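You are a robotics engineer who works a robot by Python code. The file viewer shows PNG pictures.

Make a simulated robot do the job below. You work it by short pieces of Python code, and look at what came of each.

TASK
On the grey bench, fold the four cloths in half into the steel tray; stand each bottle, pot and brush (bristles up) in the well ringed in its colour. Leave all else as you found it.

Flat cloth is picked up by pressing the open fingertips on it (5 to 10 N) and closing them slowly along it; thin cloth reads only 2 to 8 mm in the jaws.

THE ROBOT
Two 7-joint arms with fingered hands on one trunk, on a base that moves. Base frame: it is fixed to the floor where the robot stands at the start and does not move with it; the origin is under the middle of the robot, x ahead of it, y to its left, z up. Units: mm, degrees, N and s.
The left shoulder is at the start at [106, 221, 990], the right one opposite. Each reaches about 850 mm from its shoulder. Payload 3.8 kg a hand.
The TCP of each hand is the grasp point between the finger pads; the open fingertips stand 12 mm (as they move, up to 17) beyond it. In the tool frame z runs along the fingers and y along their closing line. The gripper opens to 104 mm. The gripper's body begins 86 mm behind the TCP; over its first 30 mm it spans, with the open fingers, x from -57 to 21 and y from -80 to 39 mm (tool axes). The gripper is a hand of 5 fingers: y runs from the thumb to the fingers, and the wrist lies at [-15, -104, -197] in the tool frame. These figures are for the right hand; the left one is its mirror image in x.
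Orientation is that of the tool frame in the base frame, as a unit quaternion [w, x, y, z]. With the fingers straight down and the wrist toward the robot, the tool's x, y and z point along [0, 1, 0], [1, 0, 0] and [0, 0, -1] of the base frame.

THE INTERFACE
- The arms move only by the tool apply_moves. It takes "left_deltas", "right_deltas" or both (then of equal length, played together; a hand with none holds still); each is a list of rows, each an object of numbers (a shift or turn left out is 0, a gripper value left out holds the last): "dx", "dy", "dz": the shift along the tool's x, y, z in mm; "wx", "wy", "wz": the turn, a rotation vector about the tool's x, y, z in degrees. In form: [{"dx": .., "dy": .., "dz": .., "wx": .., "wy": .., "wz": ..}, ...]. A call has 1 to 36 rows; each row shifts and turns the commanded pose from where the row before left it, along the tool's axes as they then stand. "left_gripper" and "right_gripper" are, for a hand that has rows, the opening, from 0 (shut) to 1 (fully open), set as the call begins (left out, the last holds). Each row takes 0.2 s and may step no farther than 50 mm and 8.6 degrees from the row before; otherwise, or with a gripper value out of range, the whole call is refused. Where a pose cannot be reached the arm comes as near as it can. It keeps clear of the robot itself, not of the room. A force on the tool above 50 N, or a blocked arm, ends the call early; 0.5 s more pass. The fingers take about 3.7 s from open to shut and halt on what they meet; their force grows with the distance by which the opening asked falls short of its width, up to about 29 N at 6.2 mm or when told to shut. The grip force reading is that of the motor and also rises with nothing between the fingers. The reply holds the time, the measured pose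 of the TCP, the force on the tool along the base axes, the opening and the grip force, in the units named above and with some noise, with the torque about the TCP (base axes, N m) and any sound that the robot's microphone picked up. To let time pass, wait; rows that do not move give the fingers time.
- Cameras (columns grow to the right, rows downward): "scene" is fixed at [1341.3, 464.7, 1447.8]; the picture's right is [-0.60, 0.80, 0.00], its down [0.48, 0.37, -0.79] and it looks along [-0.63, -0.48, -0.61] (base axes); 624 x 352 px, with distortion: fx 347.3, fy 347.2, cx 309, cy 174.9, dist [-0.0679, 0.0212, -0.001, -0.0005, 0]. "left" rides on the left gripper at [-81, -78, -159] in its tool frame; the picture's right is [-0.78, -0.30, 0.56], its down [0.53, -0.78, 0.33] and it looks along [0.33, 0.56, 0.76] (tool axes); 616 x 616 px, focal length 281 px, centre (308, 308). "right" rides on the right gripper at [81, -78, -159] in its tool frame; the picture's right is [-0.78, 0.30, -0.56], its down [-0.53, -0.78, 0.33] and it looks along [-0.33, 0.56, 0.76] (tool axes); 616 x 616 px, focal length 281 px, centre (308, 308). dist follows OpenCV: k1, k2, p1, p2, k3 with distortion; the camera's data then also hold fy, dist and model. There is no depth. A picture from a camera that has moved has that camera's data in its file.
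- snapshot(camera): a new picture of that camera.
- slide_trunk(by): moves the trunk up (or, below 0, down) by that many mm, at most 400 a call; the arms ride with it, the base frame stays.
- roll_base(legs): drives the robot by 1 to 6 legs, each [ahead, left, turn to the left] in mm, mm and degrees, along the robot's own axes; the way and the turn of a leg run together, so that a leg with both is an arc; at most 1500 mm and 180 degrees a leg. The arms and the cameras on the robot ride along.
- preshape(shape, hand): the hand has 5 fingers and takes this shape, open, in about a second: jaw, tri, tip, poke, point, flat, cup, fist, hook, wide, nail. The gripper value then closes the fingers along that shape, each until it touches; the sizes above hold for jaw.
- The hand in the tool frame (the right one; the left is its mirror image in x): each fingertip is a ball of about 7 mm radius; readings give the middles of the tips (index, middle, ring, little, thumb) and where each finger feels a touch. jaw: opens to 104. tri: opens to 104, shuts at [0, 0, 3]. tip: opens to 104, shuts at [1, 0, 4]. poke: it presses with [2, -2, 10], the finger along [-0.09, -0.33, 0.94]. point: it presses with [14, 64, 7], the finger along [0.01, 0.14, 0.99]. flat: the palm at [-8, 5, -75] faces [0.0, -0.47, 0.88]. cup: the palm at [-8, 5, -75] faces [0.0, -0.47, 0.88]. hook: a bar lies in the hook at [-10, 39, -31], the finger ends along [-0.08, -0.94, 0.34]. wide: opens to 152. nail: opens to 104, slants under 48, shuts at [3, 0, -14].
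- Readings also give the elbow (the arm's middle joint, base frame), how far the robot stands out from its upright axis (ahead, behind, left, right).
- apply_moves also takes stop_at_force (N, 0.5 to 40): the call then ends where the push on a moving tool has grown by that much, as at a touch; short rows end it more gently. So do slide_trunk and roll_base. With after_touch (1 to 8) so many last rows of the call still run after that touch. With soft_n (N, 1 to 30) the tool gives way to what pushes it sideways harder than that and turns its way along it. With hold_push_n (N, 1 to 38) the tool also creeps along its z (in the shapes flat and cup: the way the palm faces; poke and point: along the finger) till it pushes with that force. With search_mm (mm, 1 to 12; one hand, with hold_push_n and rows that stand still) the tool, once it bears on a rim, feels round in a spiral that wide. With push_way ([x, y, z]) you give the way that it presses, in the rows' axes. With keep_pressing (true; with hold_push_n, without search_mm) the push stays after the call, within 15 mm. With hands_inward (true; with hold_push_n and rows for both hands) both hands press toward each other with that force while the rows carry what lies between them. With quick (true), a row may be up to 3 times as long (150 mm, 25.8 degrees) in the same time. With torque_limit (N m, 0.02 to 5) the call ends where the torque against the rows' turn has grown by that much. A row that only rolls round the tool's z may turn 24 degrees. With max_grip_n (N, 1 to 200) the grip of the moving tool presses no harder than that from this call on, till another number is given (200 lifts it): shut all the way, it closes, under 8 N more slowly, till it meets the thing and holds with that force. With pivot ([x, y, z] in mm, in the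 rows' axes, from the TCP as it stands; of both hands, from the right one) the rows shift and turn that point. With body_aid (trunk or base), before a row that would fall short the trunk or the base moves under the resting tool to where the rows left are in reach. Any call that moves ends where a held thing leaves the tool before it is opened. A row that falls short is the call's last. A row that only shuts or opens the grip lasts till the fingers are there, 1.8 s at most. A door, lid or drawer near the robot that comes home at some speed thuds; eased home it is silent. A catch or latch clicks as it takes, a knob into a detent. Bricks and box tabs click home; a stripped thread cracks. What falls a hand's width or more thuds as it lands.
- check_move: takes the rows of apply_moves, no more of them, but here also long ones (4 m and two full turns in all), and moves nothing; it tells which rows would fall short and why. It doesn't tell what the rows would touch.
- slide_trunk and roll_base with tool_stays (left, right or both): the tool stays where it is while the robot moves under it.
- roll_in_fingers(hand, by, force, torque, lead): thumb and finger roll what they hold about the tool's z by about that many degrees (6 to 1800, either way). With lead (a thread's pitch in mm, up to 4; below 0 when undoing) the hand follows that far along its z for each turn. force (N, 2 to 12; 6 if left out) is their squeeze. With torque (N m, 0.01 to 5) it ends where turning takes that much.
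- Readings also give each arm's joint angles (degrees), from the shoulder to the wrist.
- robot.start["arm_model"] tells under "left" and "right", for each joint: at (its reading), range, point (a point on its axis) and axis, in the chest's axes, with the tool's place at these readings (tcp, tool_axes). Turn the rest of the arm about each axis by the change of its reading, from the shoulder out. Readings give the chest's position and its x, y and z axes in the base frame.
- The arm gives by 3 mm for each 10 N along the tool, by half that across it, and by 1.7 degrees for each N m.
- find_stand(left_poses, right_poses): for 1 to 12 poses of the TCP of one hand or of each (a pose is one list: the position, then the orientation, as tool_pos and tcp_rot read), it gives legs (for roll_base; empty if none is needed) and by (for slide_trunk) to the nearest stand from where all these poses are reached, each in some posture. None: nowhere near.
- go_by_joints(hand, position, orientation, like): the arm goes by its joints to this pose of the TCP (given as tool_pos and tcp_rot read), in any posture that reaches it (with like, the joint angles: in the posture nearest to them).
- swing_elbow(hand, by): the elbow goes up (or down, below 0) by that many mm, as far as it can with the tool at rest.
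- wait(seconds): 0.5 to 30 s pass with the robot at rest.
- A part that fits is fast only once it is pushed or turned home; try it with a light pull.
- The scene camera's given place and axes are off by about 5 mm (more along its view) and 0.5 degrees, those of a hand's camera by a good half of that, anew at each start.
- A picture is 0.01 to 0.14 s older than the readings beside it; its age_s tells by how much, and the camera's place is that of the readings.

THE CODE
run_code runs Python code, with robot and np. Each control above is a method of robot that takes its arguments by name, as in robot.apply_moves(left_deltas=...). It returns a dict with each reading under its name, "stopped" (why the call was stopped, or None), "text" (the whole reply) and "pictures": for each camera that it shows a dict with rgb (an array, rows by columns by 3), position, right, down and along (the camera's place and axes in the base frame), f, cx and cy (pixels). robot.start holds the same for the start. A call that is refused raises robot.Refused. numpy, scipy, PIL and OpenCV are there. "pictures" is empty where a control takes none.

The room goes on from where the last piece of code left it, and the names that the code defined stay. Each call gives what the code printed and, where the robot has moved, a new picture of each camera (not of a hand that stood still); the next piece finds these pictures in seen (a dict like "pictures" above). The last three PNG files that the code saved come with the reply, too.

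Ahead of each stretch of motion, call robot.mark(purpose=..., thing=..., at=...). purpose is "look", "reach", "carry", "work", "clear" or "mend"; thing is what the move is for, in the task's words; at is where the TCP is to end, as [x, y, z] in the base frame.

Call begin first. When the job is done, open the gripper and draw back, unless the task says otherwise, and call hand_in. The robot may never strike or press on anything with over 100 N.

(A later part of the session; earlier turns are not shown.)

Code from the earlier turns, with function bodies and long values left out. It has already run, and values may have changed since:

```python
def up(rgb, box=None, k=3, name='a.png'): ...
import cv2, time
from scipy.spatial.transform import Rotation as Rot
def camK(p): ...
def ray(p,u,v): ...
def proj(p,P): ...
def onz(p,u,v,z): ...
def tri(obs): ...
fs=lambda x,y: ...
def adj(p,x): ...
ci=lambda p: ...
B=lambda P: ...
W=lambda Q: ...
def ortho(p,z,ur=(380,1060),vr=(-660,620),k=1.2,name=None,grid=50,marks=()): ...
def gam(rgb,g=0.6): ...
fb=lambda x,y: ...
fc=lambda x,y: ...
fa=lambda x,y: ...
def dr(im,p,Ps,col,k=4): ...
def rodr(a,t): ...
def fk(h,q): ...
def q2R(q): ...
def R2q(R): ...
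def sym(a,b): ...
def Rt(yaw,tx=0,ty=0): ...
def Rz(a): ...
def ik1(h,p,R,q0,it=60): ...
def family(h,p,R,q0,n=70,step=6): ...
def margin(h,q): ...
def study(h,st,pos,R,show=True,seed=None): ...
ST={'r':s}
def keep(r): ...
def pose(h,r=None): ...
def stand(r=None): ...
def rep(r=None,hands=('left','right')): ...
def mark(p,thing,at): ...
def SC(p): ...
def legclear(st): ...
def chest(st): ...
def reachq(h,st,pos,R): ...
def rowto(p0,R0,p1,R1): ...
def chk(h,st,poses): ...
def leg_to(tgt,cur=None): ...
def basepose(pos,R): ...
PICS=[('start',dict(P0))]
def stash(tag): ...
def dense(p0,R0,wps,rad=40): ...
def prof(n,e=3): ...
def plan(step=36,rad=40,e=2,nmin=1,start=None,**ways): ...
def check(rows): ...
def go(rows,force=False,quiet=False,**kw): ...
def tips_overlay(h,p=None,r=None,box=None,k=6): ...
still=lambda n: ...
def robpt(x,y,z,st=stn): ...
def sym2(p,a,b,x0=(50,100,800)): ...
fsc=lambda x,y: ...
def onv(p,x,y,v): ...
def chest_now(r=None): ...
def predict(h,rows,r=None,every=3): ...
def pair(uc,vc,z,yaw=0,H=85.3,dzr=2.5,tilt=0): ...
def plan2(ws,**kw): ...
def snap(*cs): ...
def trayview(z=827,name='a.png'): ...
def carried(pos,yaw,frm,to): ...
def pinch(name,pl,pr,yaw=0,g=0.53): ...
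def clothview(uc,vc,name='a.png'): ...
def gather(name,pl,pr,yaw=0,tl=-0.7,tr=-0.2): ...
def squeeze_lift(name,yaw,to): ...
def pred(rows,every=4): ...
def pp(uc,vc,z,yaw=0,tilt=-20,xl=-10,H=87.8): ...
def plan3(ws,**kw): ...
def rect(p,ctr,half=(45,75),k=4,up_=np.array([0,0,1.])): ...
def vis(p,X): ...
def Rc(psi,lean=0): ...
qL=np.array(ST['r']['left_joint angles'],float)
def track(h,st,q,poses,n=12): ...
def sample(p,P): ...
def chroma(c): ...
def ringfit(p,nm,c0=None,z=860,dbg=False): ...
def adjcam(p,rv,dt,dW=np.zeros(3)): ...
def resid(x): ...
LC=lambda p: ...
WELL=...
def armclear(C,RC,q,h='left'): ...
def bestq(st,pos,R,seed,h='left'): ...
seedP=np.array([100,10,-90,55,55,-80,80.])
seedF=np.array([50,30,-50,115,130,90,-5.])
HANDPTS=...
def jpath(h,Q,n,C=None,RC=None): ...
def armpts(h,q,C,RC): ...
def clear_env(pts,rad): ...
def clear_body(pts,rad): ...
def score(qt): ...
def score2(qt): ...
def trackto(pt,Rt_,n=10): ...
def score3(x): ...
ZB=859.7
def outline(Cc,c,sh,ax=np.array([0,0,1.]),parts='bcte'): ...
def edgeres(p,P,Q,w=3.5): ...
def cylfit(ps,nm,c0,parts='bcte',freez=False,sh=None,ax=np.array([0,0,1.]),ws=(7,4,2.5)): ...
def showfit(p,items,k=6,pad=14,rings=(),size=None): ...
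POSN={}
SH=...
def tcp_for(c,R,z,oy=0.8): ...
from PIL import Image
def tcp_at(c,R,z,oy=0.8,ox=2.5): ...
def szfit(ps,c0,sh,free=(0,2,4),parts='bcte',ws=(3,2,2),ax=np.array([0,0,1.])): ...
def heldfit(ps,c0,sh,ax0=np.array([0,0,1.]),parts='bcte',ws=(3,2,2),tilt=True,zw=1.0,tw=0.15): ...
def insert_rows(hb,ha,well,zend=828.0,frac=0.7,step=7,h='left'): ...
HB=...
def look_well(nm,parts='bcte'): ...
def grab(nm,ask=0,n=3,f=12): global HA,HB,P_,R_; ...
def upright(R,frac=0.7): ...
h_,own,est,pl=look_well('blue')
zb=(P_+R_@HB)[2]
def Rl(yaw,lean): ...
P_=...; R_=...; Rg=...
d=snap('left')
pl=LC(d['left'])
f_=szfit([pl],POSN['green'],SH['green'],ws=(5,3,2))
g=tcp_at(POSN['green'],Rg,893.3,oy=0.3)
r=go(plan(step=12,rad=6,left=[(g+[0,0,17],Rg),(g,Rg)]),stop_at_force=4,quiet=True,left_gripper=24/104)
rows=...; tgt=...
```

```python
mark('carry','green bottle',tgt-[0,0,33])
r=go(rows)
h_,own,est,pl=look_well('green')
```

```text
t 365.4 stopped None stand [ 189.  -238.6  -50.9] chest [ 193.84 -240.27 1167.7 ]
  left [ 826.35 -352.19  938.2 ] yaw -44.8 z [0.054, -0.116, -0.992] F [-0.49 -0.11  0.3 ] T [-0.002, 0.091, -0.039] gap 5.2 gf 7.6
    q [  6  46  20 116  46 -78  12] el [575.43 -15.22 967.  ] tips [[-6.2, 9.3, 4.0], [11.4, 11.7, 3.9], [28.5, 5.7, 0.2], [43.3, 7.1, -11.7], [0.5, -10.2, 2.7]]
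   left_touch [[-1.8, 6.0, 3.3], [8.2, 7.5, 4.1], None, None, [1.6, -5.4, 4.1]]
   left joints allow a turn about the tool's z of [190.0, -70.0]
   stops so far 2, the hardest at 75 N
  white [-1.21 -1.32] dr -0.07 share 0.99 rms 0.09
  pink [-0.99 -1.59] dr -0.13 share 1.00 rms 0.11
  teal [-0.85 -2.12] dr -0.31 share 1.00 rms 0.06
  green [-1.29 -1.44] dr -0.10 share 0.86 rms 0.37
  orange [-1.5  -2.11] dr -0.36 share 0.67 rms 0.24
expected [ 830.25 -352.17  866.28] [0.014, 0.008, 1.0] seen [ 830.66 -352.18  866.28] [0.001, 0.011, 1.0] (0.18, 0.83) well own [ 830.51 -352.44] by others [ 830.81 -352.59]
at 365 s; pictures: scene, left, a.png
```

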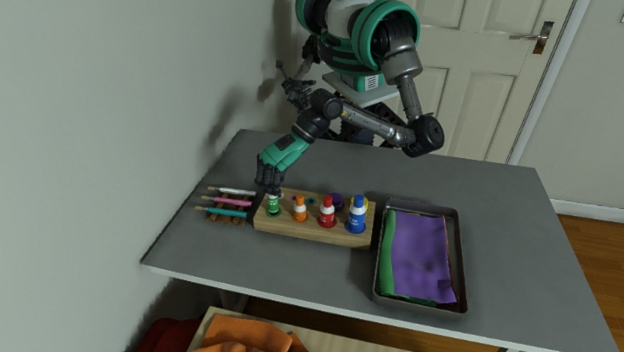

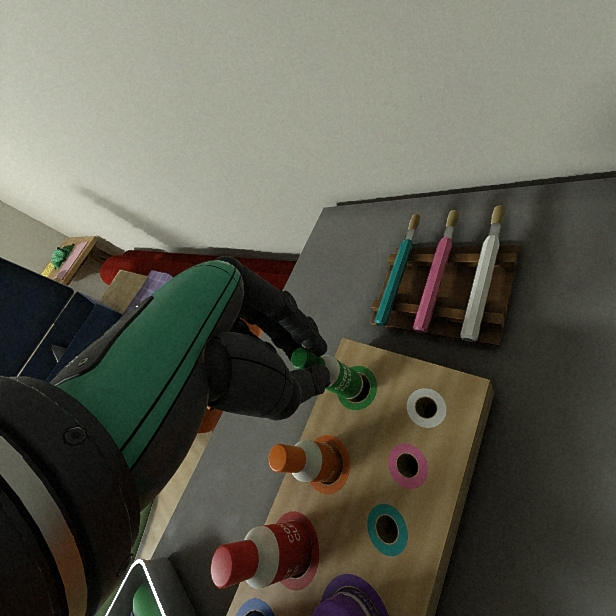

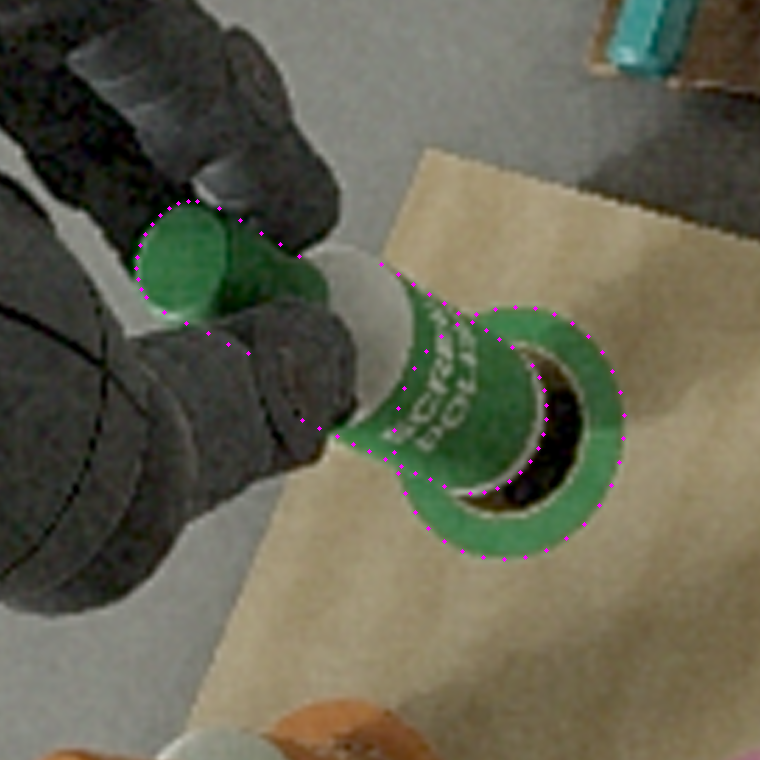

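```python
rows=insert_rows(h_[0],h_[1],np.array([830.55,-352.45]),frac=0.5,step=5,zend=828.5)
r=go(rows,stop_at_force=3.0)
P_,R_=pose('left'); zb=(P_+R_@HB)[2]; print('bottom z',zb)
if zb<834.5:
    mark('clear','green bottle',P_+[0,0,30])
    r=keep(robot.apply_moves(left_deltas=still(2),left_gripper=28/104)); print(r['left_finger_gap'],r.get('left_touch'))
d=snap(); pl=LC(d['left'])
Image.fromarray(cv2.resize(gam(pl['rgb'],0.7)[130:430,330:600],None,fx=4,fy=4,interpolation=cv2.INTER_CUBIC)).save('a.png')
```

```text
t 368.0 stopped stopped in row 9 (left hand): the force on the tool changed by as much as was asked; the commanded pose now lies on the row's line, as far along as the tool got stand [ 189.  -238.6  -50.9] chest [ 193.75 -240.23 1167.7 ]
  left [ 826.56 -352.94  903.8 ] yaw -44.8 z [0.054, -0.116, -0.992] F [-0.07 -0.41  1.3 ] T [0.049, 0.08, -0.023] gap 6.1 gf 9.6
    q [  3  43  20 114  43 -73  10] el [561.39 -12.31 956.  ] tips [[-6.2, 9.3, 4.0], [11.4, 11.7, 3.9], [28.5, 5.7, 0.2], [43.3, 7.1, -11.7], [0.5, -10.2, 2.7]]
   left_touch [[-2.0, 5.6, 2.6], [8.3, 8.4, 4.5], None, None, [1.7, -4.7, 2.0]]
   left joints allow a turn about the tool's z of [190.0, -80.0]
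   stops so far 2, the hardest at 75 N
   stopped in row 9 (left hand) the force on the tool changed by as much as was asked; the commanded pose now lies on the row's line, as far along as the tool got
bottom z 831.8761207026521
26.7 None
at 370 s; pictures: scene, left, a.png
```

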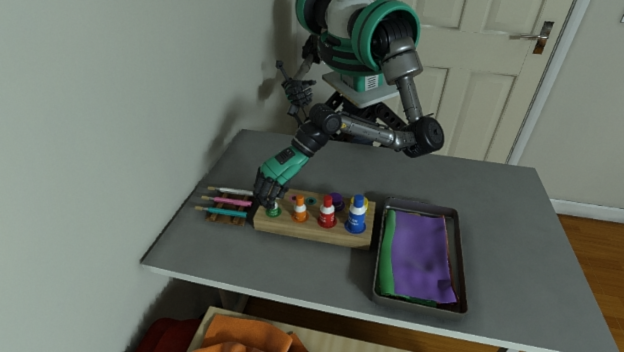

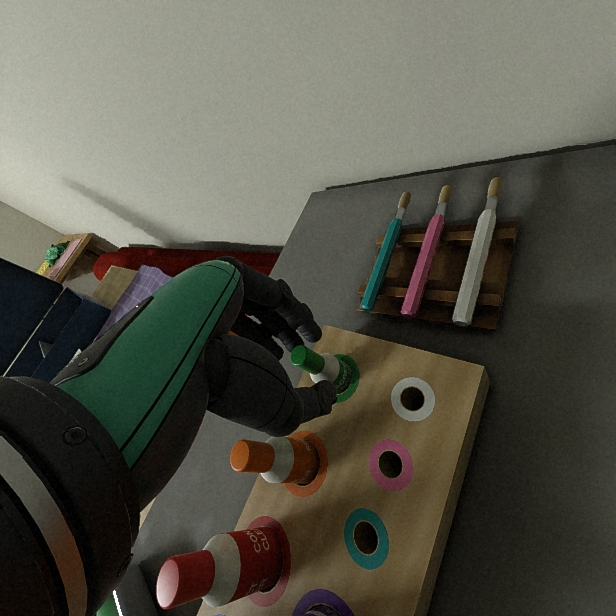

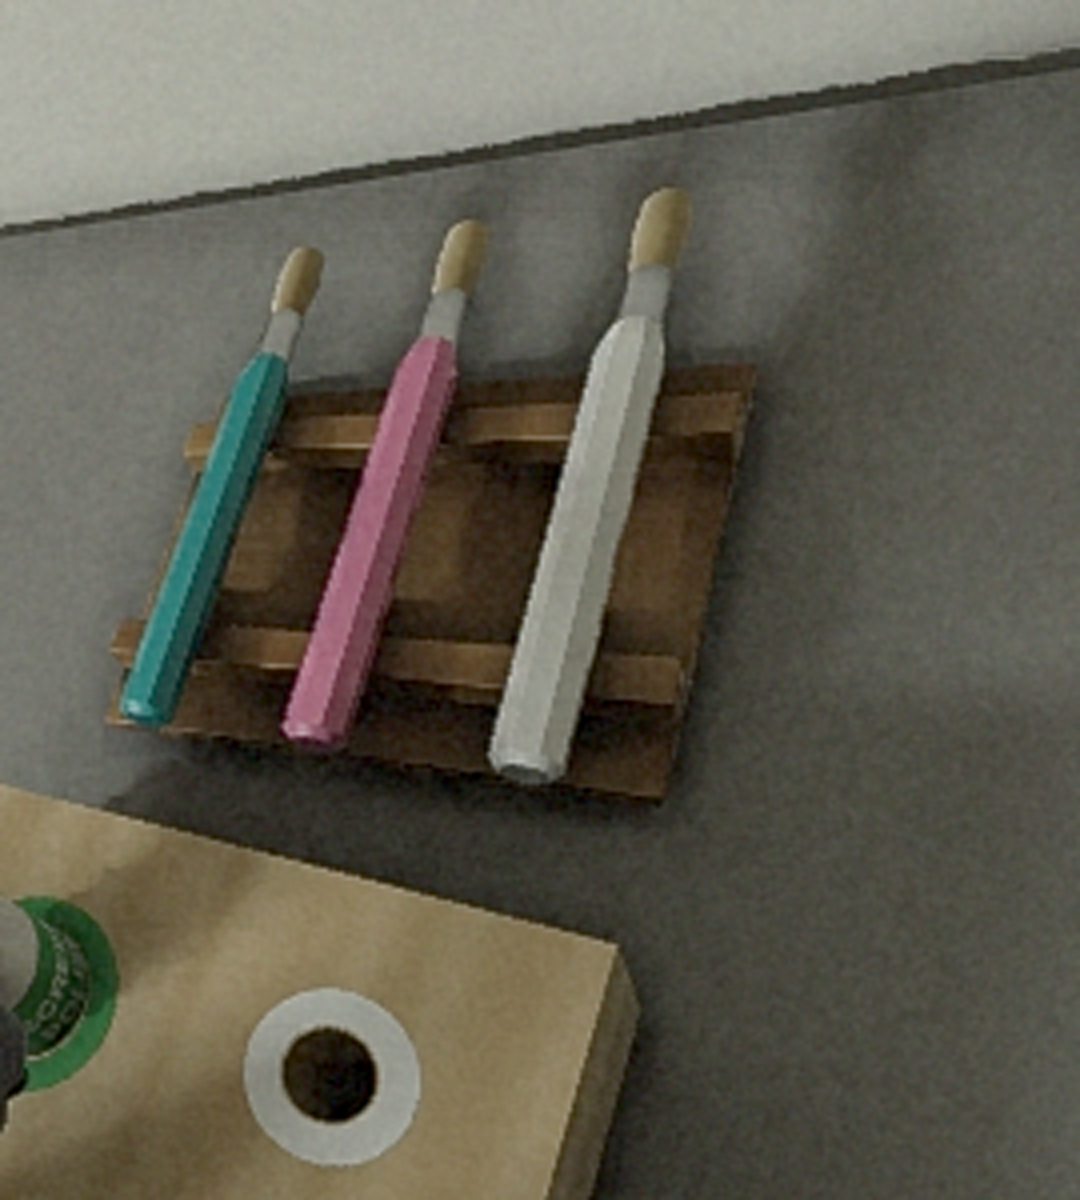

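```python
print(robot.check_move(left_deltas=[{'dz':-30}])['text'])
print(seedF,qL,seedP)
print([ (t,list(dd)) for t,dd in PICS[-24:]])
```

```text
every row is in reach
left fingertips at the last pose, as now bent (base frame): [[913.0, 6.0, 932.0], [919.0, 22.0, 931.0], [926.0, 38.0, 935.0], [932.0, 52.0, 946.0], [875.0, 27.0, 927.0]]
[ 50.  30. -50. 115. 130.  90.  -5.] [ 78.7  23.4 -37.1  54.1  87.2 -93.4 -69.7] [100.  10. -90.  55.  55. -80.  80.]
[(282.2, ['scene', 'left', 'right']), (282.2, ['scene', 'left', 'right']), (285.5, ['left']), (285.5, ['left']), (285.5, ['left', 'scene']), (290.3, ['left']), (291.1, ['left']), (294.6, ['left', 'right']), (301.9, ['left']), (305.2, ['left']), (309.2, ['left']), (315.9, ['left']), (319.0, ['left']), (321.5, ['left']), (328.4, ['left']), (331.9, ['left']), (335.4, ['left']), (343.4, ['left']), (346.5, ['left']), (351.0, ['left']), (359.1, ['left']), (362.1, ['left']), (365.4, ['left']), (369.5, ['scene', 'left', 'right'])]
at 370 s; pictures: scene
```

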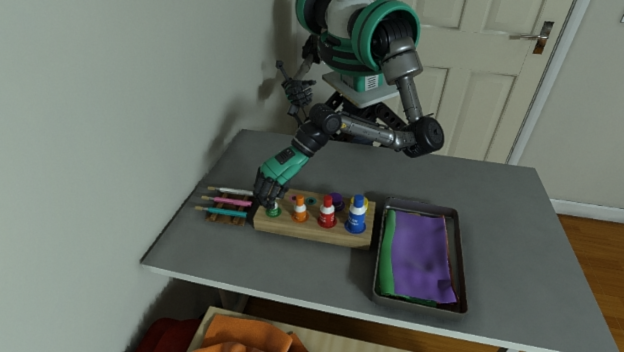

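```python
C,RC=chest_now(); print(C,stand())
def fam_at(pos,R,seed,C=C,RC=RC):
    F=family('left',RC.T@(np.array(pos,float)-C),RC.T@R,seed,n=60,step=5)
    out=[]
    for q in F:
        cl,el=armclear(C,RC,q); out.append((margin('left',q),cl,q,el))
    return out
def best_at(pos,R,seed,C=C,RC=RC):
    F=fam_at(pos,R,seed,C,RC)
    if not F: return None
    return max(F,key=lambda f:min(f[0],f[1]/2.5))
seedK=np.array([20,30,-20,110,150,100,-110.])
for dz in (0,20):
  for u in (763,843):
    for tx in (15,25,35,45):
        R=Rt(3,tx,-4); b=best_at((u,-492,847),R,seedK,C+[0,0,dz])
        print(dz,u,tx,'z',np.round(R[:,2],2),None if b is None else ('m %.0f cl %.0f'%b[:2],np.round(b[2]).astype(int),np.round(b[3])))
```

```text
[ 193.84 -240.27 1167.7 ] (np.float64(188.98364604515967), np.float64(-238.64044403134562), np.float64(-50.9))
0 763 15 z [-0.25 -0.08 -0.96] ('m 12 cl 36', array([  38,  -10,   15,   92,  152,   99, -145]), array([ 467., -291.,  929.]))
0 763 25 z [-0.42 -0.09 -0.9 ] ('m 11 cl 57', array([  45,  -11,   23,   85,  152,  104, -149]), array([ 482., -312.,  950.]))
0 763 35 z [-0.57 -0.1  -0.82] ('m 9 cl 84', array([  54,  -13,   36,   76,  146,  106, -155]), array([ 494., -340.,  984.]))
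0 763 45 z [-0.7  -0.11 -0.71] ('m 9 cl 104', array([  66,  -14,   53,   65,  135,  105, -160]), array([ 514., -361., 1027.]))
0 843 15 z [-0.25 -0.08 -0.96] ('m 16 cl 77', array([  51,   -7,   26,   74,  148,   90, -150]), array([ 514., -316.,  970.]))
0 843 25 z [-0.42 -0.09 -0.9 ] ('m 17 cl 108', array([  59,   -5,   34,   63,  147,   94, -153]), array([ 538., -327., 1001.]))
0 843 35 z [-0.57 -0.1  -0.82] ('m 19 cl 145', array([  68,   -1,   42,   49,  145,   96, -153]), array([ 569., -328., 1038.]))
0 843 45 z [-0.7  -0.11 -0.71] ('m 20 cl 188', array([  84,    7,   75,   22,  117,   90, -152]), array([ 617., -309., 1104.]))
20 763 15 z [-0.25 -0.08 -0.96] ('m 12 cl 51', array([  36,  -10,   15,   91,  152,   96, -144]), array([ 463., -286.,  944.]))
20 763 25 z [-0.42 -0.09 -0.9 ] ('m 11 cl 72', array([  43,  -10,   23,   83,  153,  101, -148]), array([ 479., -307.,  965.]))
20 763 35 z [-0.57 -0.1  -0.82] ('m 11 cl 85', array([  52,  -12,   34,   74,  150,  104, -153]), array([ 496., -329.,  994.]))
20 763 45 z [-0.7  -0.11 -0.71] ('m 10 cl 105', array([  63,  -13,   51,   63,  139,  104, -158]), array([ 516., -352., 1036.]))
20 843 15 z [-0.25 -0.08 -0.96] ('m 15 cl 92', array([  49,   -6,   26,   72,  149,   88, -150]), array([ 511., -311.,  985.]))
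20 843 25 z [-0.42 -0.09 -0.9 ] ('m 17 cl 116', array([  59,   -6,   37,   62,  145,   91, -154]), array([ 533., -330., 1020.]))
20 843 35 z [-0.57 -0.1  -0.82] ('m 18 cl 146', array([  67,   -1,   43,   47,  146,   93, -153]), array([ 569., -325., 1053.]))
20 843 45 z [-0.7  -0.11 -0.71] None
at 370 s; pictures: none, as the robot has not moved
```

```python
for dz in (0,25):
  for u in (763,803,843):
    for tx in (0,-15,-25,-35,-45):
        R=Rt(3,tx,-4); b=best_at((u,-492,847),R,seedK,C+[0,0,dz])
        print(dz,u,tx,'z',np.round(R[:,2],2),None if b is None else ('m %.0f cl %.0f'%b[:2],np.round(b[2]).astype(int),np.round(b[3])))
for dz in (0,25):
  for nm,psi in (('white',-30),('white',-45),('pink',-30),('teal',-18)):
    for z in (945,915):
        b=best_at((*WELL[nm],z),Rc(psi),seedF,C+[0,0,dz]); print(dz,nm,psi,z,None if b is None else ('m %.0f cl %.0f'%b[:2],np.round(b[2]).astype(int),np.round(b[3])))
```

```text
0 763 0 z [ 0.   -0.07 -1.  ] ('m 8 cl 20', array([  30,  -15,   11,  100,  139,   86, -144]), array([ 420., -282.,  913.]))
0 763 -15 z [ 0.26 -0.06 -0.96] ('m 7 cl 17', array([  27,   21,  -23,  103,  157,   94, -110]), array([ 536., -166.,  910.]))
0 763 -25 z [ 0.42 -0.05 -0.9 ] ('m 12 cl 28', array([  28,   27,  -33,  103,  152,   94, -100]), array([ 556., -150.,  921.]))
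0 763 -35 z [ 0.58 -0.04 -0.82] ('m 18 cl 41', array([ 31,  31, -45, 101, 146,  96, -91]), array([ 573., -145.,  934.]))
0 763 -45 z [ 0.71 -0.03 -0.71] ('m 17 cl 45', array([ 33,  32, -53,  98, 138,  98, -85]), array([ 578., -148.,  938.]))
0 803 0 z [ 0.   -0.07 -1.  ] ('m 11 cl 30', array([  35,  -12,   15,   93,  142,   84, -145]), array([ 448., -290.,  923.]))
0 803 -15 z [ 0.26 -0.06 -0.96] ('m 9 cl 16', array([  28,   17,  -16,   97,  155,   88, -116]), array([ 530., -182.,  909.]))
0 803 -25 z [ 0.42 -0.05 -0.9 ] ('m 11 cl 30', array([  29,   26,  -28,   98,  153,   88, -103]), array([ 558., -155.,  923.]))
0 803 -35 z [ 0.58 -0.04 -0.82] ('m 17 cl 42', array([ 31,  31, -39,  97, 147,  90, -93]), array([ 575., -146.,  935.]))
0 803 -45 z [ 0.71 -0.03 -0.71] ('m 22 cl 53', array([ 35,  34, -50,  93, 140,  93, -84]), array([ 588., -147.,  946.]))
0 843 0 z [ 0.   -0.07 -1.  ] ('m 16 cl 40', array([  40,   -7,   16,   85,  146,   82, -144]), array([ 484., -288.,  933.]))
0 843 -15 z [ 0.26 -0.06 -0.96] ('m 9 cl 25', array([  32,  -14,   16,   91,  131,   66, -142]), array([ 433., -287.,  918.]))
0 843 -25 z [ 0.42 -0.05 -0.9 ] ('m 11 cl 33', array([  31,   25,  -24,   92,  153,   82, -106]), array([ 560., -165.,  926.]))
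0 843 -35 z [ 0.58 -0.04 -0.82] ('m 17 cl 43', array([ 32,  30, -35,  91, 147,  83, -95]), array([ 576., -152.,  936.]))
0 843 -45 z [ 0.71 -0.03 -0.71] ('m 24 cl 54', array([ 35,  33, -46,  88, 140,  86, -85]), array([ 589., -150.,  947.]))
25 763 0 z [ 0.   -0.07 -1.  ] ('m 13 cl 33', array([  27,  -10,    7,   98,  145,   86, -138]), array([ 434., -257.,  926.]))
25 763 -15 z [ 0.26 -0.06 -0.96] ('m 12 cl 29', array([  23,   15,  -19,  101,  152,   89, -112]), array([ 509., -170.,  922.]))
25 763 -25 z [ 0.42 -0.05 -0.9 ] ('m 15 cl 43', array([ 25,  24, -32, 100, 149,  91, -99]), array([ 540., -149.,  936.]))
25 763 -35 z [ 0.58 -0.04 -0.82] ('m 21 cl 55', array([ 28,  29, -43,  98, 143,  93, -90]), array([ 558., -144.,  948.]))
25 763 -45 z [ 0.71 -0.03 -0.71] ('m 22 cl 52', array([ 28,  28, -47,  94, 132,  93, -85]), array([ 554., -147.,  945.]))
25 803 0 z [ 0.   -0.07 -1.  ] ('m 16 cl 44', array([  32,   -7,   10,   91,  147,   83, -139]), array([ 461., -266.,  937.]))
25 803 -15 z [ 0.26 -0.06 -0.96] ('m 14 cl 30', array([  25,   11,  -11,   95,  150,   83, -118]), array([ 504., -189.,  923.]))
25 803 -25 z [ 0.42 -0.05 -0.9 ] ('m 17 cl 40', array([  25,   21,  -24,   95,  147,   83, -104]), array([ 532., -160.,  933.]))
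25 803 -35 z [ 0.58 -0.04 -0.82] ('m 21 cl 56', array([ 28,  28, -37,  93, 143,  86, -92]), array([ 560., -147.,  949.]))
25 803 -45 z [ 0.71 -0.03 -0.71] ('m 25 cl 63', array([ 32,  31, -48,  89, 137,  90, -83]), array([ 573., -149.,  959.]))
25 843 0 z [ 0.   -0.07 -1.  ] ('m 17 cl 60', array([  38,   -6,   16,   83,  146,   79, -143]), array([ 481., -282.,  953.]))
25 843 -15 z [ 0.26 -0.06 -0.96] ('m 17 cl 36', array([  29,   -6,    9,   88,  137,   69, -133]), array([ 456., -254.,  929.]))
25 843 -25 z [ 0.42 -0.05 -0.9 ] ('m 17 cl 44', array([  28,   19,  -19,   89,  147,   77, -107]), array([ 536., -172.,  937.]))
25 843 -35 z [ 0.58 -0.04 -0.82] ('m 21 cl 58', array([ 30,  27, -33,  88, 143,  80, -94]), array([ 562., -155.,  951.]))
25 843 -45 z [ 0.71 -0.03 -0.71] ('m 28 cl 63', array([ 33,  30, -43,  84, 136,  83, -84]), array([ 575., -154.,  961.]))
0 white -30 945 ('m 16 cl 45', array([  2,  43, -28, 122, 124,  99,  -3]), array([541., -19., 938.]))
0 white -30 915 ('m 16 cl 46', array([  4,  43, -32, 117, 124,  99,   3]), array([545., -22., 939.]))
0 white -45 945 ('m 16 cl 87', array([  3,  66, -37, 128, 135,  93,  13]), array([ 600.,   21., 1026.]))
0 white -45 915 ('m 21 cl 57', array([  0,  61, -36, 123, 131,  91,  15]), array([ 586.,   20., 1005.]))
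0 pink -30 945 ('m 17 cl 62', array([ -9,  46, -20, 127, 124,  96,   0]), array([528.,  22., 955.]))
0 pink -30 915 ('m 20 cl 52', array([-10,  44, -22, 122, 121,  95,   4]), array([520.,  19., 947.]))
0 teal -18 945 ('m 18 cl 43', array([-16,  -4,   4, 126,  94,  64, -15]), array([321., -79., 883.]))
0 teal -18 915 ('m 18 cl 38', array([-16,  -5,   5, 122,  91,  63,  -9]), array([316., -79., 884.]))
25 white -30 945 ('m 22 cl 51', array([ -1,  36, -25, 118, 118,  93,  -2]), array([512., -22., 944.]))
25 white -30 915 ('m 21 cl 52', array([  0,  37, -28, 113, 118,  94,   3]), array([516., -24., 946.]))
25 white -45 945 ('m 20 cl 87', array([  0,  62, -36, 124, 131,  91,  14]), array([ 587.,   21., 1032.]))
25 white -45 915 ('m 24 cl 59', array([  3,  60, -42, 118, 130,  91,  18]), array([ 587.,   12., 1024.]))
25 pink -30 945 ('m 21 cl 73', array([-11,  42, -19, 123, 120,  93,   2]), array([509.,  19., 966.]))
25 pink -30 915 ('m 22 cl 54', array([ -9,  42, -23, 118, 119,  93,   7]), array([513.,  15., 966.]))
25 teal -18 945 ('m 21 cl 53', array([-16,  -2,   3, 122,  93,  66, -10]), array([328., -68., 908.]))
25 teal -18 915 ('m 20 cl 48', array([-16,  -3,   4, 117,  91,  65,  -4]), array([324., -71., 909.]))
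at 370 s; pictures: none, as the robot has not moved
```

```python
V={t:LC(dd['left']) for t,dd in PICS[-22:] if 'left' in dd}
def crop(p,box,k):
    x0,y0,x1,y1=box; im=cv2.resize(gam(p['rgb'],0.55)[y0:y1,x0:x1],None,fx=k,fy=k,interpolation=cv2.INTER_CUBIC); im=np.ascontiguousarray(im)
    for x in range((x0+9)//10*10,x1,10):
        X=int((x-x0+0.5)*k); cv2.line(im,(X,0),(X,8),(255,0,0),1)
        if x%20==0: cv2.putText(im,str(x),(X-12,20),0,0.4,(255,0,0),1)
    for y in range((y0+9)//10*10,y1,10):
        Y=int((y-y0+0.5)*k); cv2.line(im,(0,Y),(8,Y),(255,0,0),1)
        if y%20==0: cv2.putText(im,str(y),(10,Y+4),0,0.4,(255,0,0),1)
    return im
Image.fromarray(crop(V[369.5],(350,170,530,340),7)).save('a.png')
Image.fromarray(crop(V[290.3],(235,450,495,616),5)).save('b.png')
Image.fromarray(crop(V[321.5],(390,120,575,285),7)).save('c.png')
for t in V: print(t,B(V[t]['position']))
```

```text
285.5 [ 888.6  -554.9  1057.79]
290.3 [ 898.91 -563.1  1037.39]
291.1 [ 898.74 -563.24 1037.09]
294.6 [ 672.73 -223.11 1081.39]
301.9 [ 863.12 -518.59 1053.74]
305.2 [ 863.24 -516.12 1030.94]
309.2 [ 657.51 -155.75 1075.64]
315.9 [ 830.38 -320.2  1089.43]
319.0 [ 827.9  -319.86 1062.74]
321.5 [ 715.91 -299.46 1104.85]
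328.4 [ 534.1  -458.69 1098.93]
331.9 [ 532.69 -456.95 1072.34]
335.4 [ 716.28 -226.47 1115.73]
343.4 [ 394.53 -484.31 1116.36]
346.5 [ 396.33 -485.66 1088.86]
351.0 [ 719.61 -152.73 1130.75]
359.1 [ 465.11 -503.26 1072.2 ]
362.1 [ 467.   -505.42 1048.3 ]
365.4 [ 706.1  -337.03 1091.28]
369.5 [ 706.31 -337.78 1056.28]
at 370 s; pictures: a.png, b.png, c.png
```

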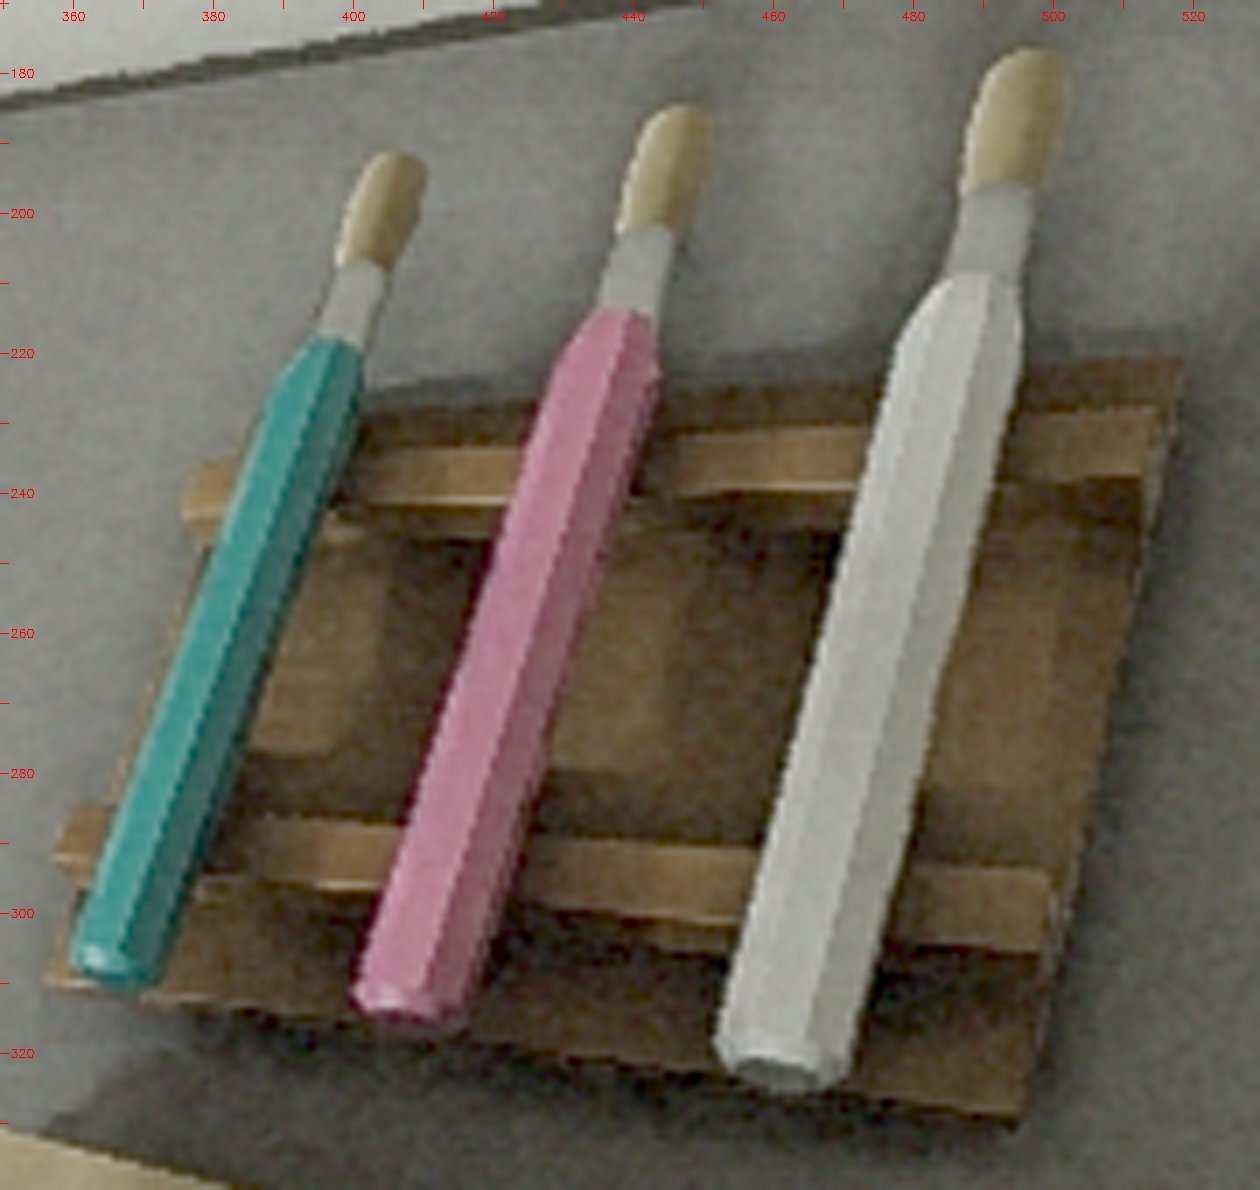

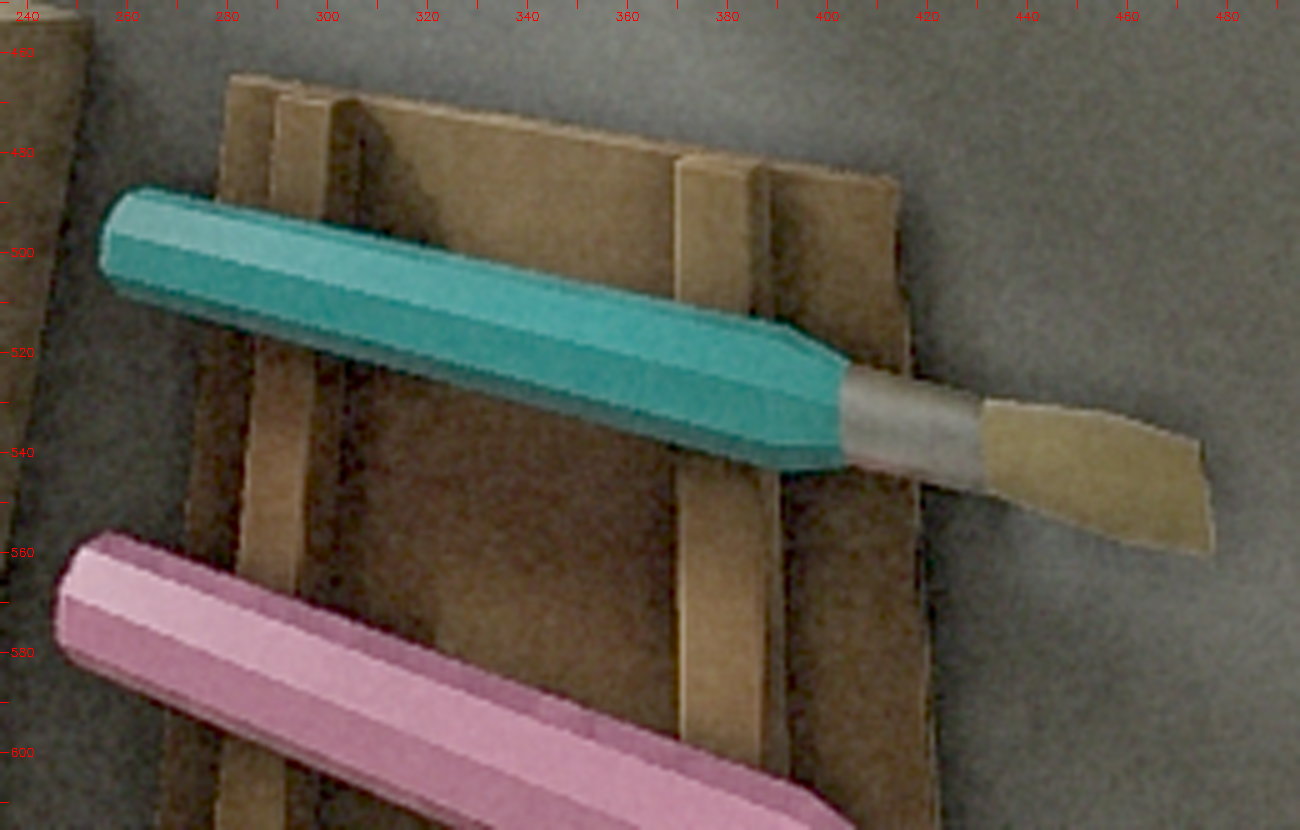

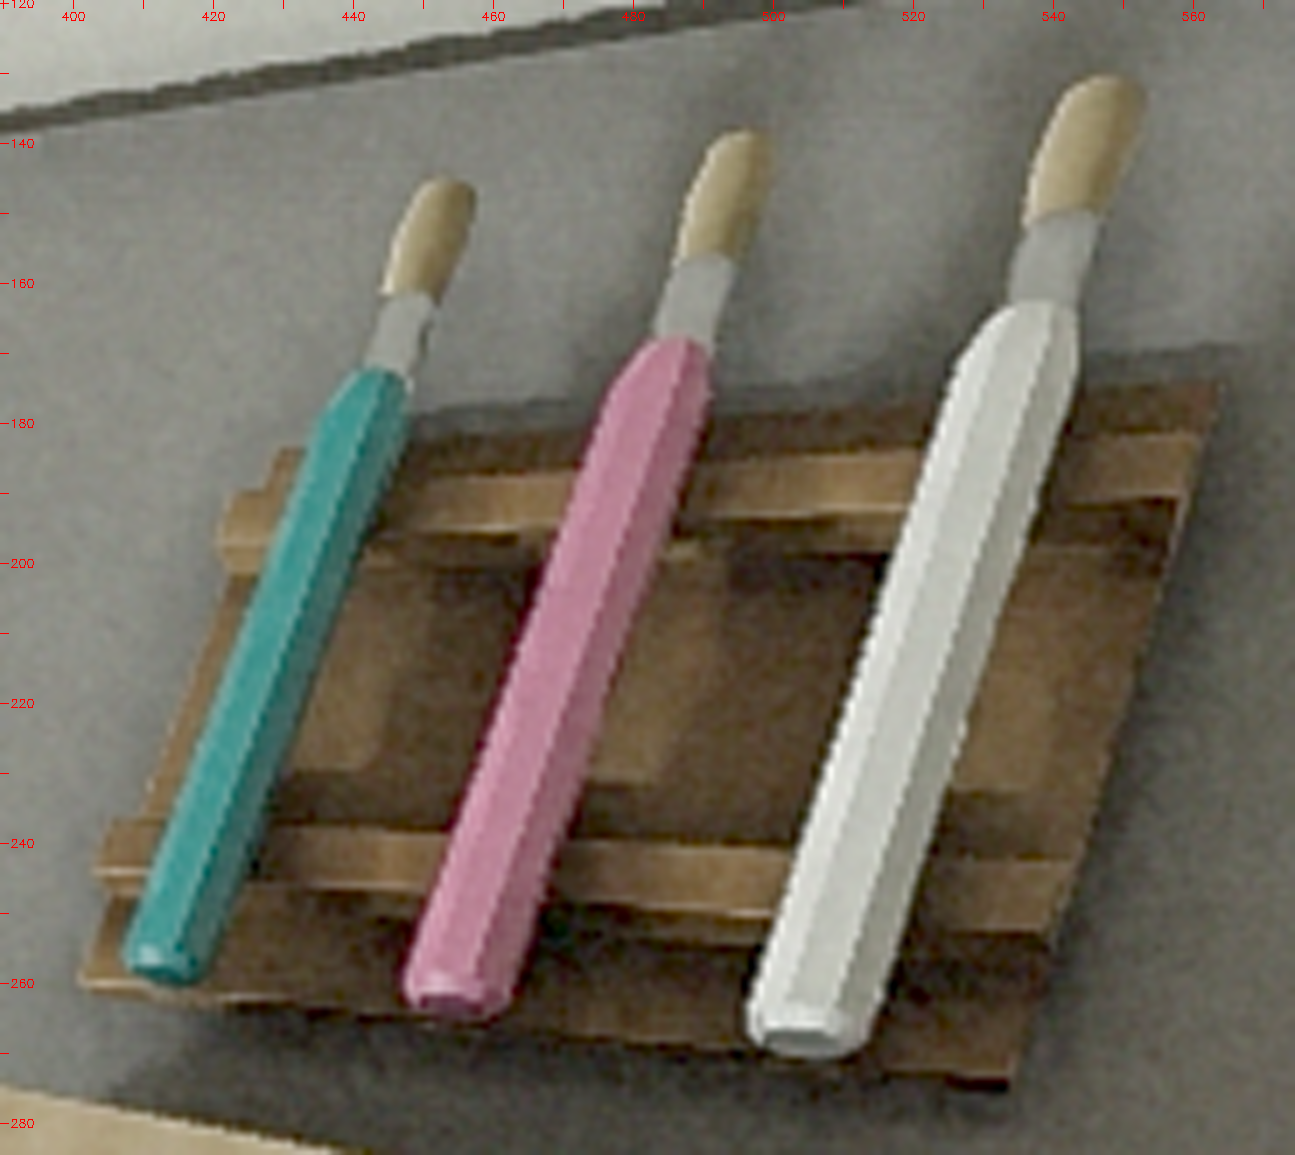

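```python
def shifted(p,names=('white','green','pink','orange')):
    o=[f[0]-WELL[k] for k in names for f in [ringfit(p,k)] if f is not None and f[2]>0.6 and f[3]<0.25]
    o=np.mean(o,0); q=dict(p); q['position']=np.array(p['position'])-W(np.r_[o,0]); return q,o
(p1,o1),(p2,o2),(p3,o3)=[shifted(V[t]) for t in (369.5,290.3,321.5)]; print(o1,o2,o3)
a=lambda X,Y:(p1,350+X/7-.5,170+Y/7-.5); b=lambda X,Y:(p2,235+X/5-.5,450+Y/5-.5); c=lambda X,Y:(p3,390+X/7-.5,120+Y/7-.5)
for lab,obs in (('rail2 +v',[a(184,503),b(678,160),c(219,530)]),('rail2 -v',[a(198,465),b(754,166),c(234,495)]),('rail1 +v',[a(54,850),b(278,95),c(95,860)]),('rail1 -v',[a(72,808),b(330,101),c(110,822)]),('plate +v',[a(48,978),b(232,76),c(80,978)]),('plate -v',[b(895,180),c(280,450)]),
                ('teal ferrule start',[a(338,352),b(843,415),c(388,382)]),('teal ferrule end',[a(362,268),b(983,447),c(410,300)]),('teal tip',[a(402,155),b(1205,497),c(450,180)]),('teal end',[a(110,978),b(112,243),c(160,970)])):
    X,res=tri(obs); print(lab,B(X),res)
for lab,(X,Y),z in (('rail2 near +v',(1143,475),837),('rail2 near -v',(1156,406),837),('rail1 near +v',(1038,950),837),('rail1 near -v',(1047,870),837),('plate near +v',(1016,1112),826),('plate near -v',(1182,358),826)):
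    print(lab,B(onz(*a(X,Y),z)))
```

```text
[-0.88 -1.31] [ 3.36 -2.26] [-1.76 -1.22]
rail2 +v [ 864.1  -499.13  837.68] [0.4, 0.6, 0.2]
rail2 -v [ 865.33 -507.71  835.59] [0.3, 0.0, 0.3]
rail1 +v [ 861.61 -439.24  837.32] [0.3, 0.5, 0.2]
rail1 -v [ 862.36 -446.95  835.92] [0.1, 0.1, 0.1]
plate +v [ 861.24 -423.9   826.85] [0.3, 0.2, 0.1]
plate -v [ 865.53 -522.87  826.63] [0.2, 0.2]
teal ferrule start [ 844.22 -520.32  844.38] [0.4, 0.7, 0.5]
teal ferrule end [ 845.33 -534.59  845.42] [0.6, 0.6, 0.3]
teal tip [ 846.23 -555.03  846.45] [0.9, 1.1, 0.2]
teal end [ 840.44 -418.8   844.76] [0.4, 0.1, 0.3]
rail2 near +v [ 745.11 -503.43  837.  ]
rail2 near -v [ 745.71 -512.96  837.  ]
rail1 near +v [ 742.63 -443.37  837.  ]
rail1 near -v [ 743.77 -452.76  837.  ]
plate near +v [ 742.4  -429.55  826.  ]
plate near -v [ 746.42 -528.82  826.  ]
at 370 s; pictures: none, as the robot has not moved
```

```python
from scipy.optimize import minimize
from scipy.interpolate import CubicSpline
print(HANDPTS['left'])
# brushes from the present view, on the plane of their axes
def seg(p,pts,z=843.5): return np.array([B(onz(p,350+X/7-.5,170+Y/7-.5,z)) for X,Y in pts])
for nm,L,Rr_ in (('white',[(718,1020),(892,365)],[(856,1040),(1020,352)]),('pink',[(358,985),(547,378)],[(467,1000),(660,375)]),('teal',[(75,950),(272,392)],[(163,965),(362,400)])):
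    l,r_=seg(p1,L),seg(p1,Rr_); m=(l+r_)/2; dv=m[1]-m[0]; print(nm,m,'dir %.1f'%np.degrees(np.arctan2(dv[0],-dv[1])),'width',np.round(np.abs(l-r_)[:,0],1))
OBS=[((831,-352),12,913),((831,-285),14,923),((831,-220),16,932),((832,-153),18,946),((771,-212),19,886),((772,-153),21,886)]
SPH=np.array([[-6,22,4,7],[11,22,4,7],[28,23,0,7],[43,25,-12,7],[0,-24,3,8],[-10,36,-35,10],[44,36,-40,10],[-10,30,-70,13],[45,28,-70,13],[0,-45,-50,15],[-5,-60,-100,18],[40,20,-100,18],[40,-60,-110,18],[15,-75,-155,38],[15,-104,-197,42],[-86,-86,-170,22]],float)
def clr(p_,R_,obs=None):
    X=p_+SPH[:,:3]@R_.T; r=SPH[:,3]
    wall=np.min(X[:,1]+606-r); bench=np.min(X[:,2]-821-r)
    dx=np.maximum(np.maximum(738-X[:,0],X[:,0]-867),0); dy=np.maximum(np.maximum(-392-X[:,1],X[:,1]+112),0); block=np.min(np.sqrt(dx**2+dy**2+np.maximum(X[:,2]-ZB,0)**2)-r)
    o=min(np.min(np.hypot(np.maximum(np.hypot(X[:,0]-c[0],X[:,1]-c[1])-rr,0),np.maximum(X[:,2]-top,0))-r) for c,rr,top in (obs or OBS))
    return wall,bench,block,o
P_,R_=pose('left'); q0=np.array(ST['r']['left_joint angles'],float); C,RC=chest_now()
Rk=Rt(2.5,-28,-4); gk=np.array([764,-492,846.5]); hov=gk-Rk[:,2]*0+[0,2,34]
for f in fam_at(hov,Rk,seedK)[::2]: print('m %.0f cl %.0f'%f[:2],np.round(f[2]).astype(int),np.round(f[3]))
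print(clr(gk,Rk),gk+Rk@[-81,-78,-159])
```

```text
[[  -0.    0.   11.]
 [  58.   40.  -20.]
 [ -24.   40.  -30.]
 [  -0.  -70.  -80.]
 [  58.   40. -110.]
 [  58.  -80. -110.]
 [-104.  -90. -175.]
 [  -0.   55.  -45.]
 [  15. -104. -197.]]
white [[ 761.54 -427.21  843.5 ]
 [ 765.5  -515.49  843.5 ]] dir 2.6 width [13.3 12.9]
pink [[ 801.5  -424.3   843.5 ]
 [ 805.66 -515.09  843.5 ]] dir 2.6 width [13.3 14.5]
teal [[ 840.84 -422.25  843.5 ]
 [ 845.44 -513.8   843.5 ]] dir 2.9 width [13.4 14.7]
m -43 cl 167 [ 100   43 -120  107  207   98  -51] [ 677. -196. 1159.]
m -39 cl 165 [  95   45 -114  107  203  100  -54] [ 678. -187. 1141.]
m -35 cl 163 [  89   47 -107  107  199  101  -58] [ 677. -179. 1124.]
m -32 cl 162 [  84   48 -101  107  196  102  -61] [ 676. -172. 1107.]
m -28 cl 160 [ 78  48 -94 107 192 103 -64] [ 673. -166. 1090.]
m -24 cl 158 [ 72  48 -88 107 188 103 -68] [ 669. -160. 1074.]
m -21 cl 157 [ 67  48 -81 107 185 104 -71] [ 663. -156. 1057.]
m -17 cl 148 [ 61  47 -75 107 181 104 -75] [ 657. -152. 1041.]
m -13 cl 132 [ 56  46 -68 107 177 104 -78] [ 649. -148. 1025.]
m -9 cl 115 [ 51  44 -62 107 173 104 -82] [ 639. -146. 1008.]
m -5 cl 98 [ 46  42 -56 107 169 103 -86] [ 628. -144.  991.]
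m -1 cl 81 [ 41  39 -50 107 165 102 -90] [ 615. -143.  974.]
m 4 cl 65 [ 37  36 -44 107 160 101 -94] [ 600. -144.  958.]
m 8 cl 49 [ 33  32 -39 107 156  99 -98] [ 583. -146.  942.]
m 13 cl 34 [  29   28  -34  107  151   97 -103] [ 563. -150.  927.]
m 18 cl 20 [  26   23  -29  107  146   94 -107] [ 542. -155.  913.]
m 22 cl 8 [  23   18  -24  107  142   91 -111] [ 519. -162.  901.]
m 27 cl -1 [  21   13  -20  107  137   88 -115] [ 495. -172.  892.]
m 30 cl -8 [  19    7  -16  107  133   84 -119] [ 470. -182.  885.]
m 25 cl -11 [  18    2  -12  107  129   80 -122] [ 444. -195.  882.]
m 19 cl -12 [  17   -4   -8  107  125   76 -126] [ 419. -209.  881.]
m 12 cl -4 [  16  -11   -4  107  121   71 -129] [ 394. -225.  885.]
m 6 cl 13 [  16  -17    0  107  117   66 -132] [ 370. -241.  891.]
m -0 cl 34 [  16  -23    4  107  114   61 -134] [ 348. -258.  901.]
m -6 cl 30 [  17  -29    8  107  110   56 -137] [ 329. -275.  914.]
m -12 cl 15 [  18  -35   13  107  107   51 -139] [ 312. -292.  930.]
m -18 cl -3 [  20  -41   18  107  104   46 -141] [ 297. -308.  948.]
m -23 cl -23 [  23  -46   23  107  100   41 -142] [ 286. -323.  967.]
m -28 cl -42 [  26  -51   29  107   97   36 -144] [ 278. -337.  986.]
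m -32 cl -61 [  30  -55   35  107   94   32 -144] [ 273. -348. 1004.]
m -35 cl -72 [  35  -58   42  107   91   28 -145] [ 269. -358. 1021.]
(np.float64(11.230647176056323), np.float64(3.5902921624400506), np.float64(48.90441793352637), np.float64(85.58748079990768)) [ 621.19 -568.01  954.92]
at 370 s; pictures: none, as the robot has not moved
```

```python
BR={'white':(np.array([761.35,-423.,843.5]),2.6),'pink':(np.array([801.35,-421.,843.5]),2.6),'teal':(np.array([840.7,-419.,843.5]),2.8)}   # handle end, heading (well frame)
RAIL2={'white':-502.6,'pink':-501.2,'teal':-499.8}
def brush_grip(nm,end=None,hd=None,off=np.zeros(3),tx=-30,ty=-4,oy=-1.0,oz=4.2):
    e,h=BR[nm]; e=e if end is None else end; h=h if hd is None else hd
    dv=np.array([np.sin(np.radians(h)),-np.cos(np.radians(h)),0]); L=(e[1]-(RAIL2[nm]+off[1]+10.5))/-dv[1]
    R=Rt(h,tx,ty); return e+dv*L-R@[0,oy,oz],R,L
gk,Rk,L=brush_grip('white'); hov=gk-Rk[:,2]*38; print(gk,L,hov)
F=fam_at(hov,Rk,seedK); qe=min(F,key=lambda f:abs(f[3][2]-938)+1000*(f[3][0]<450))[2]; print(np.round(qe))
qa,_=ik1('left',RC.T@(P_+[0,0,30]-C),RC.T@R_,q0)
def jp(x,qa,qe,n=40):
    Q=np.vstack([qa,x.reshape(-1,7),qe]); cs=CubicSpline(np.linspace(0,1,len(Q)),Q,bc_type='natural'); return cs(np.linspace(0,1,n))
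def cost(x,qa,qe,show=False):
    Q=jp(x,qa,qe); pen=0; Pp=[]; Rs=[]
    for i,q in enumerate(Q):
        p,R,Pj,A=fk('left',q); p=C+RC@p; R=RC@R; Pp.append(p); Rs.append(R); w,bn,bl,ob=clr(p,R); cl,el=armclear(C,RC,q); t=i/(len(Q)-1)
        pen+=max(0,15+min(45,(1-t)*200)-w)**2*0.05+max(0,min(40,5+t*300)-ob)**2*0.05+max(0,30-bl)**2*0.05+max(0,35-cl)**2*0.05+max(0,11-margin('left',q))**2*0.3
        pen+=np.exp(-(q[5]/22)**2)*max(0,q[4]-50)**2*0.25
        if show and i%3==0: print(np.round(p),np.round(q).astype(int),'z',np.round(R[:,2],2),'wall %.0f obs %.0f el %.0f'%(w,ob,cl))
    Pp=np.array(Pp); dP=np.diff(Pp,axis=0); dQ=np.diff(Q,axis=0); ang=np.array([np.degrees(np.linalg.norm(Rot.from_matrix(a.T@b).as_rotvec())) for a,b in zip(Rs[:-1],Rs[1:])])
    if show: print('TCP path %.0f, turn %.0f'%(np.linalg.norm(dP,axis=1).sum(),ang.sum()))
    return pen+(np.sum(dP**2)*0.25+np.sum(dQ**2)*1.0+np.sum(ang**2)*1.5)*len(Q)/400
x0=np.array([[0,42,5,122,40,-35,25],[3,40,-12,122,60,20,10],[15,35,-28,115,110,62,-45]],float).ravel()
res=minimize(cost,x0,args=(qa,qe),method='L-BFGS-B',options=dict(maxiter=60,eps=1e-2)); print(res.fun); cost(res.x,qa,qe,True)
```

```text
[ 763.25 -491.86  847.63] 69.17120693002651 [ 744.19 -490.07  880.46]
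[ 32.  31. -41. 109. 152. 102. -97.]
356.9828924542213
[ 827. -353.  933.] [  6  46  20 115  45 -77  12] z [ 0.05 -0.12 -0.99] wall 215 obs 12 el 73
[ 806. -384.  932.] [ -1  40  22 120  46 -63   7] z [ 0.13 -0.29 -0.95] wall 190 obs 24 el 53
[ 789. -405.  940.] [ -7  36  23 124  47 -49   2] z [ 0.22 -0.45 -0.86] wall 173 obs 47 el 41
[ 781. -419.  950.] [-12  33  22 125  47 -33  -4] z [ 0.32 -0.59 -0.74] wall 161 obs 62 el 35
[ 781. -428.  953.] [-15  32  18 123  48 -14 -10] z [ 0.43 -0.68 -0.59] wall 154 obs 66 el 35
[ 780. -434.  951.] [-16  33  12 118  49   6 -17] z [ 0.53 -0.73 -0.43] wall 150 obs 63 el 37
[ 772. -438.  950.] [-16  35   4 114  54  24 -27] z [ 0.62 -0.74 -0.26] wall 149 obs 69 el 38
[ 763. -442.  954.] [-12  37  -6 112  64  39 -38] z [ 0.69 -0.7  -0.15] wall 147 obs 83 el 34
[ 759. -449.  954.] [ -7  39 -15 113  79  50 -51] z [ 0.76 -0.63 -0.16] wall 142 obs 83 el 33
[ 759. -459.  941.] [ -1  40 -24 114  97  60 -64] z [ 0.79 -0.54 -0.28] wall 133 obs 78 el 37
[ 759. -470.  919.] [  7  40 -31 115 114  69 -76] z [ 0.78 -0.44 -0.45] wall 112 obs 75 el 35
[ 761. -476.  898.] [ 15  38 -35 114 128  79 -84] z [ 0.73 -0.31 -0.61] wall 79 obs 77 el 34
[ 758. -483.  885.] [ 23  35 -39 112 140  90 -91] z [ 0.64 -0.18 -0.75] wall 45 obs 84 el 36
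[ 744. -490.  880.] [ 32  31 -41 109 152 102 -97] z [ 0.5  -0.05 -0.86] wall 13 obs 98 el 44
TCP path 225, turn 152
at 370 s; pictures: none, as the robot has not moved
```

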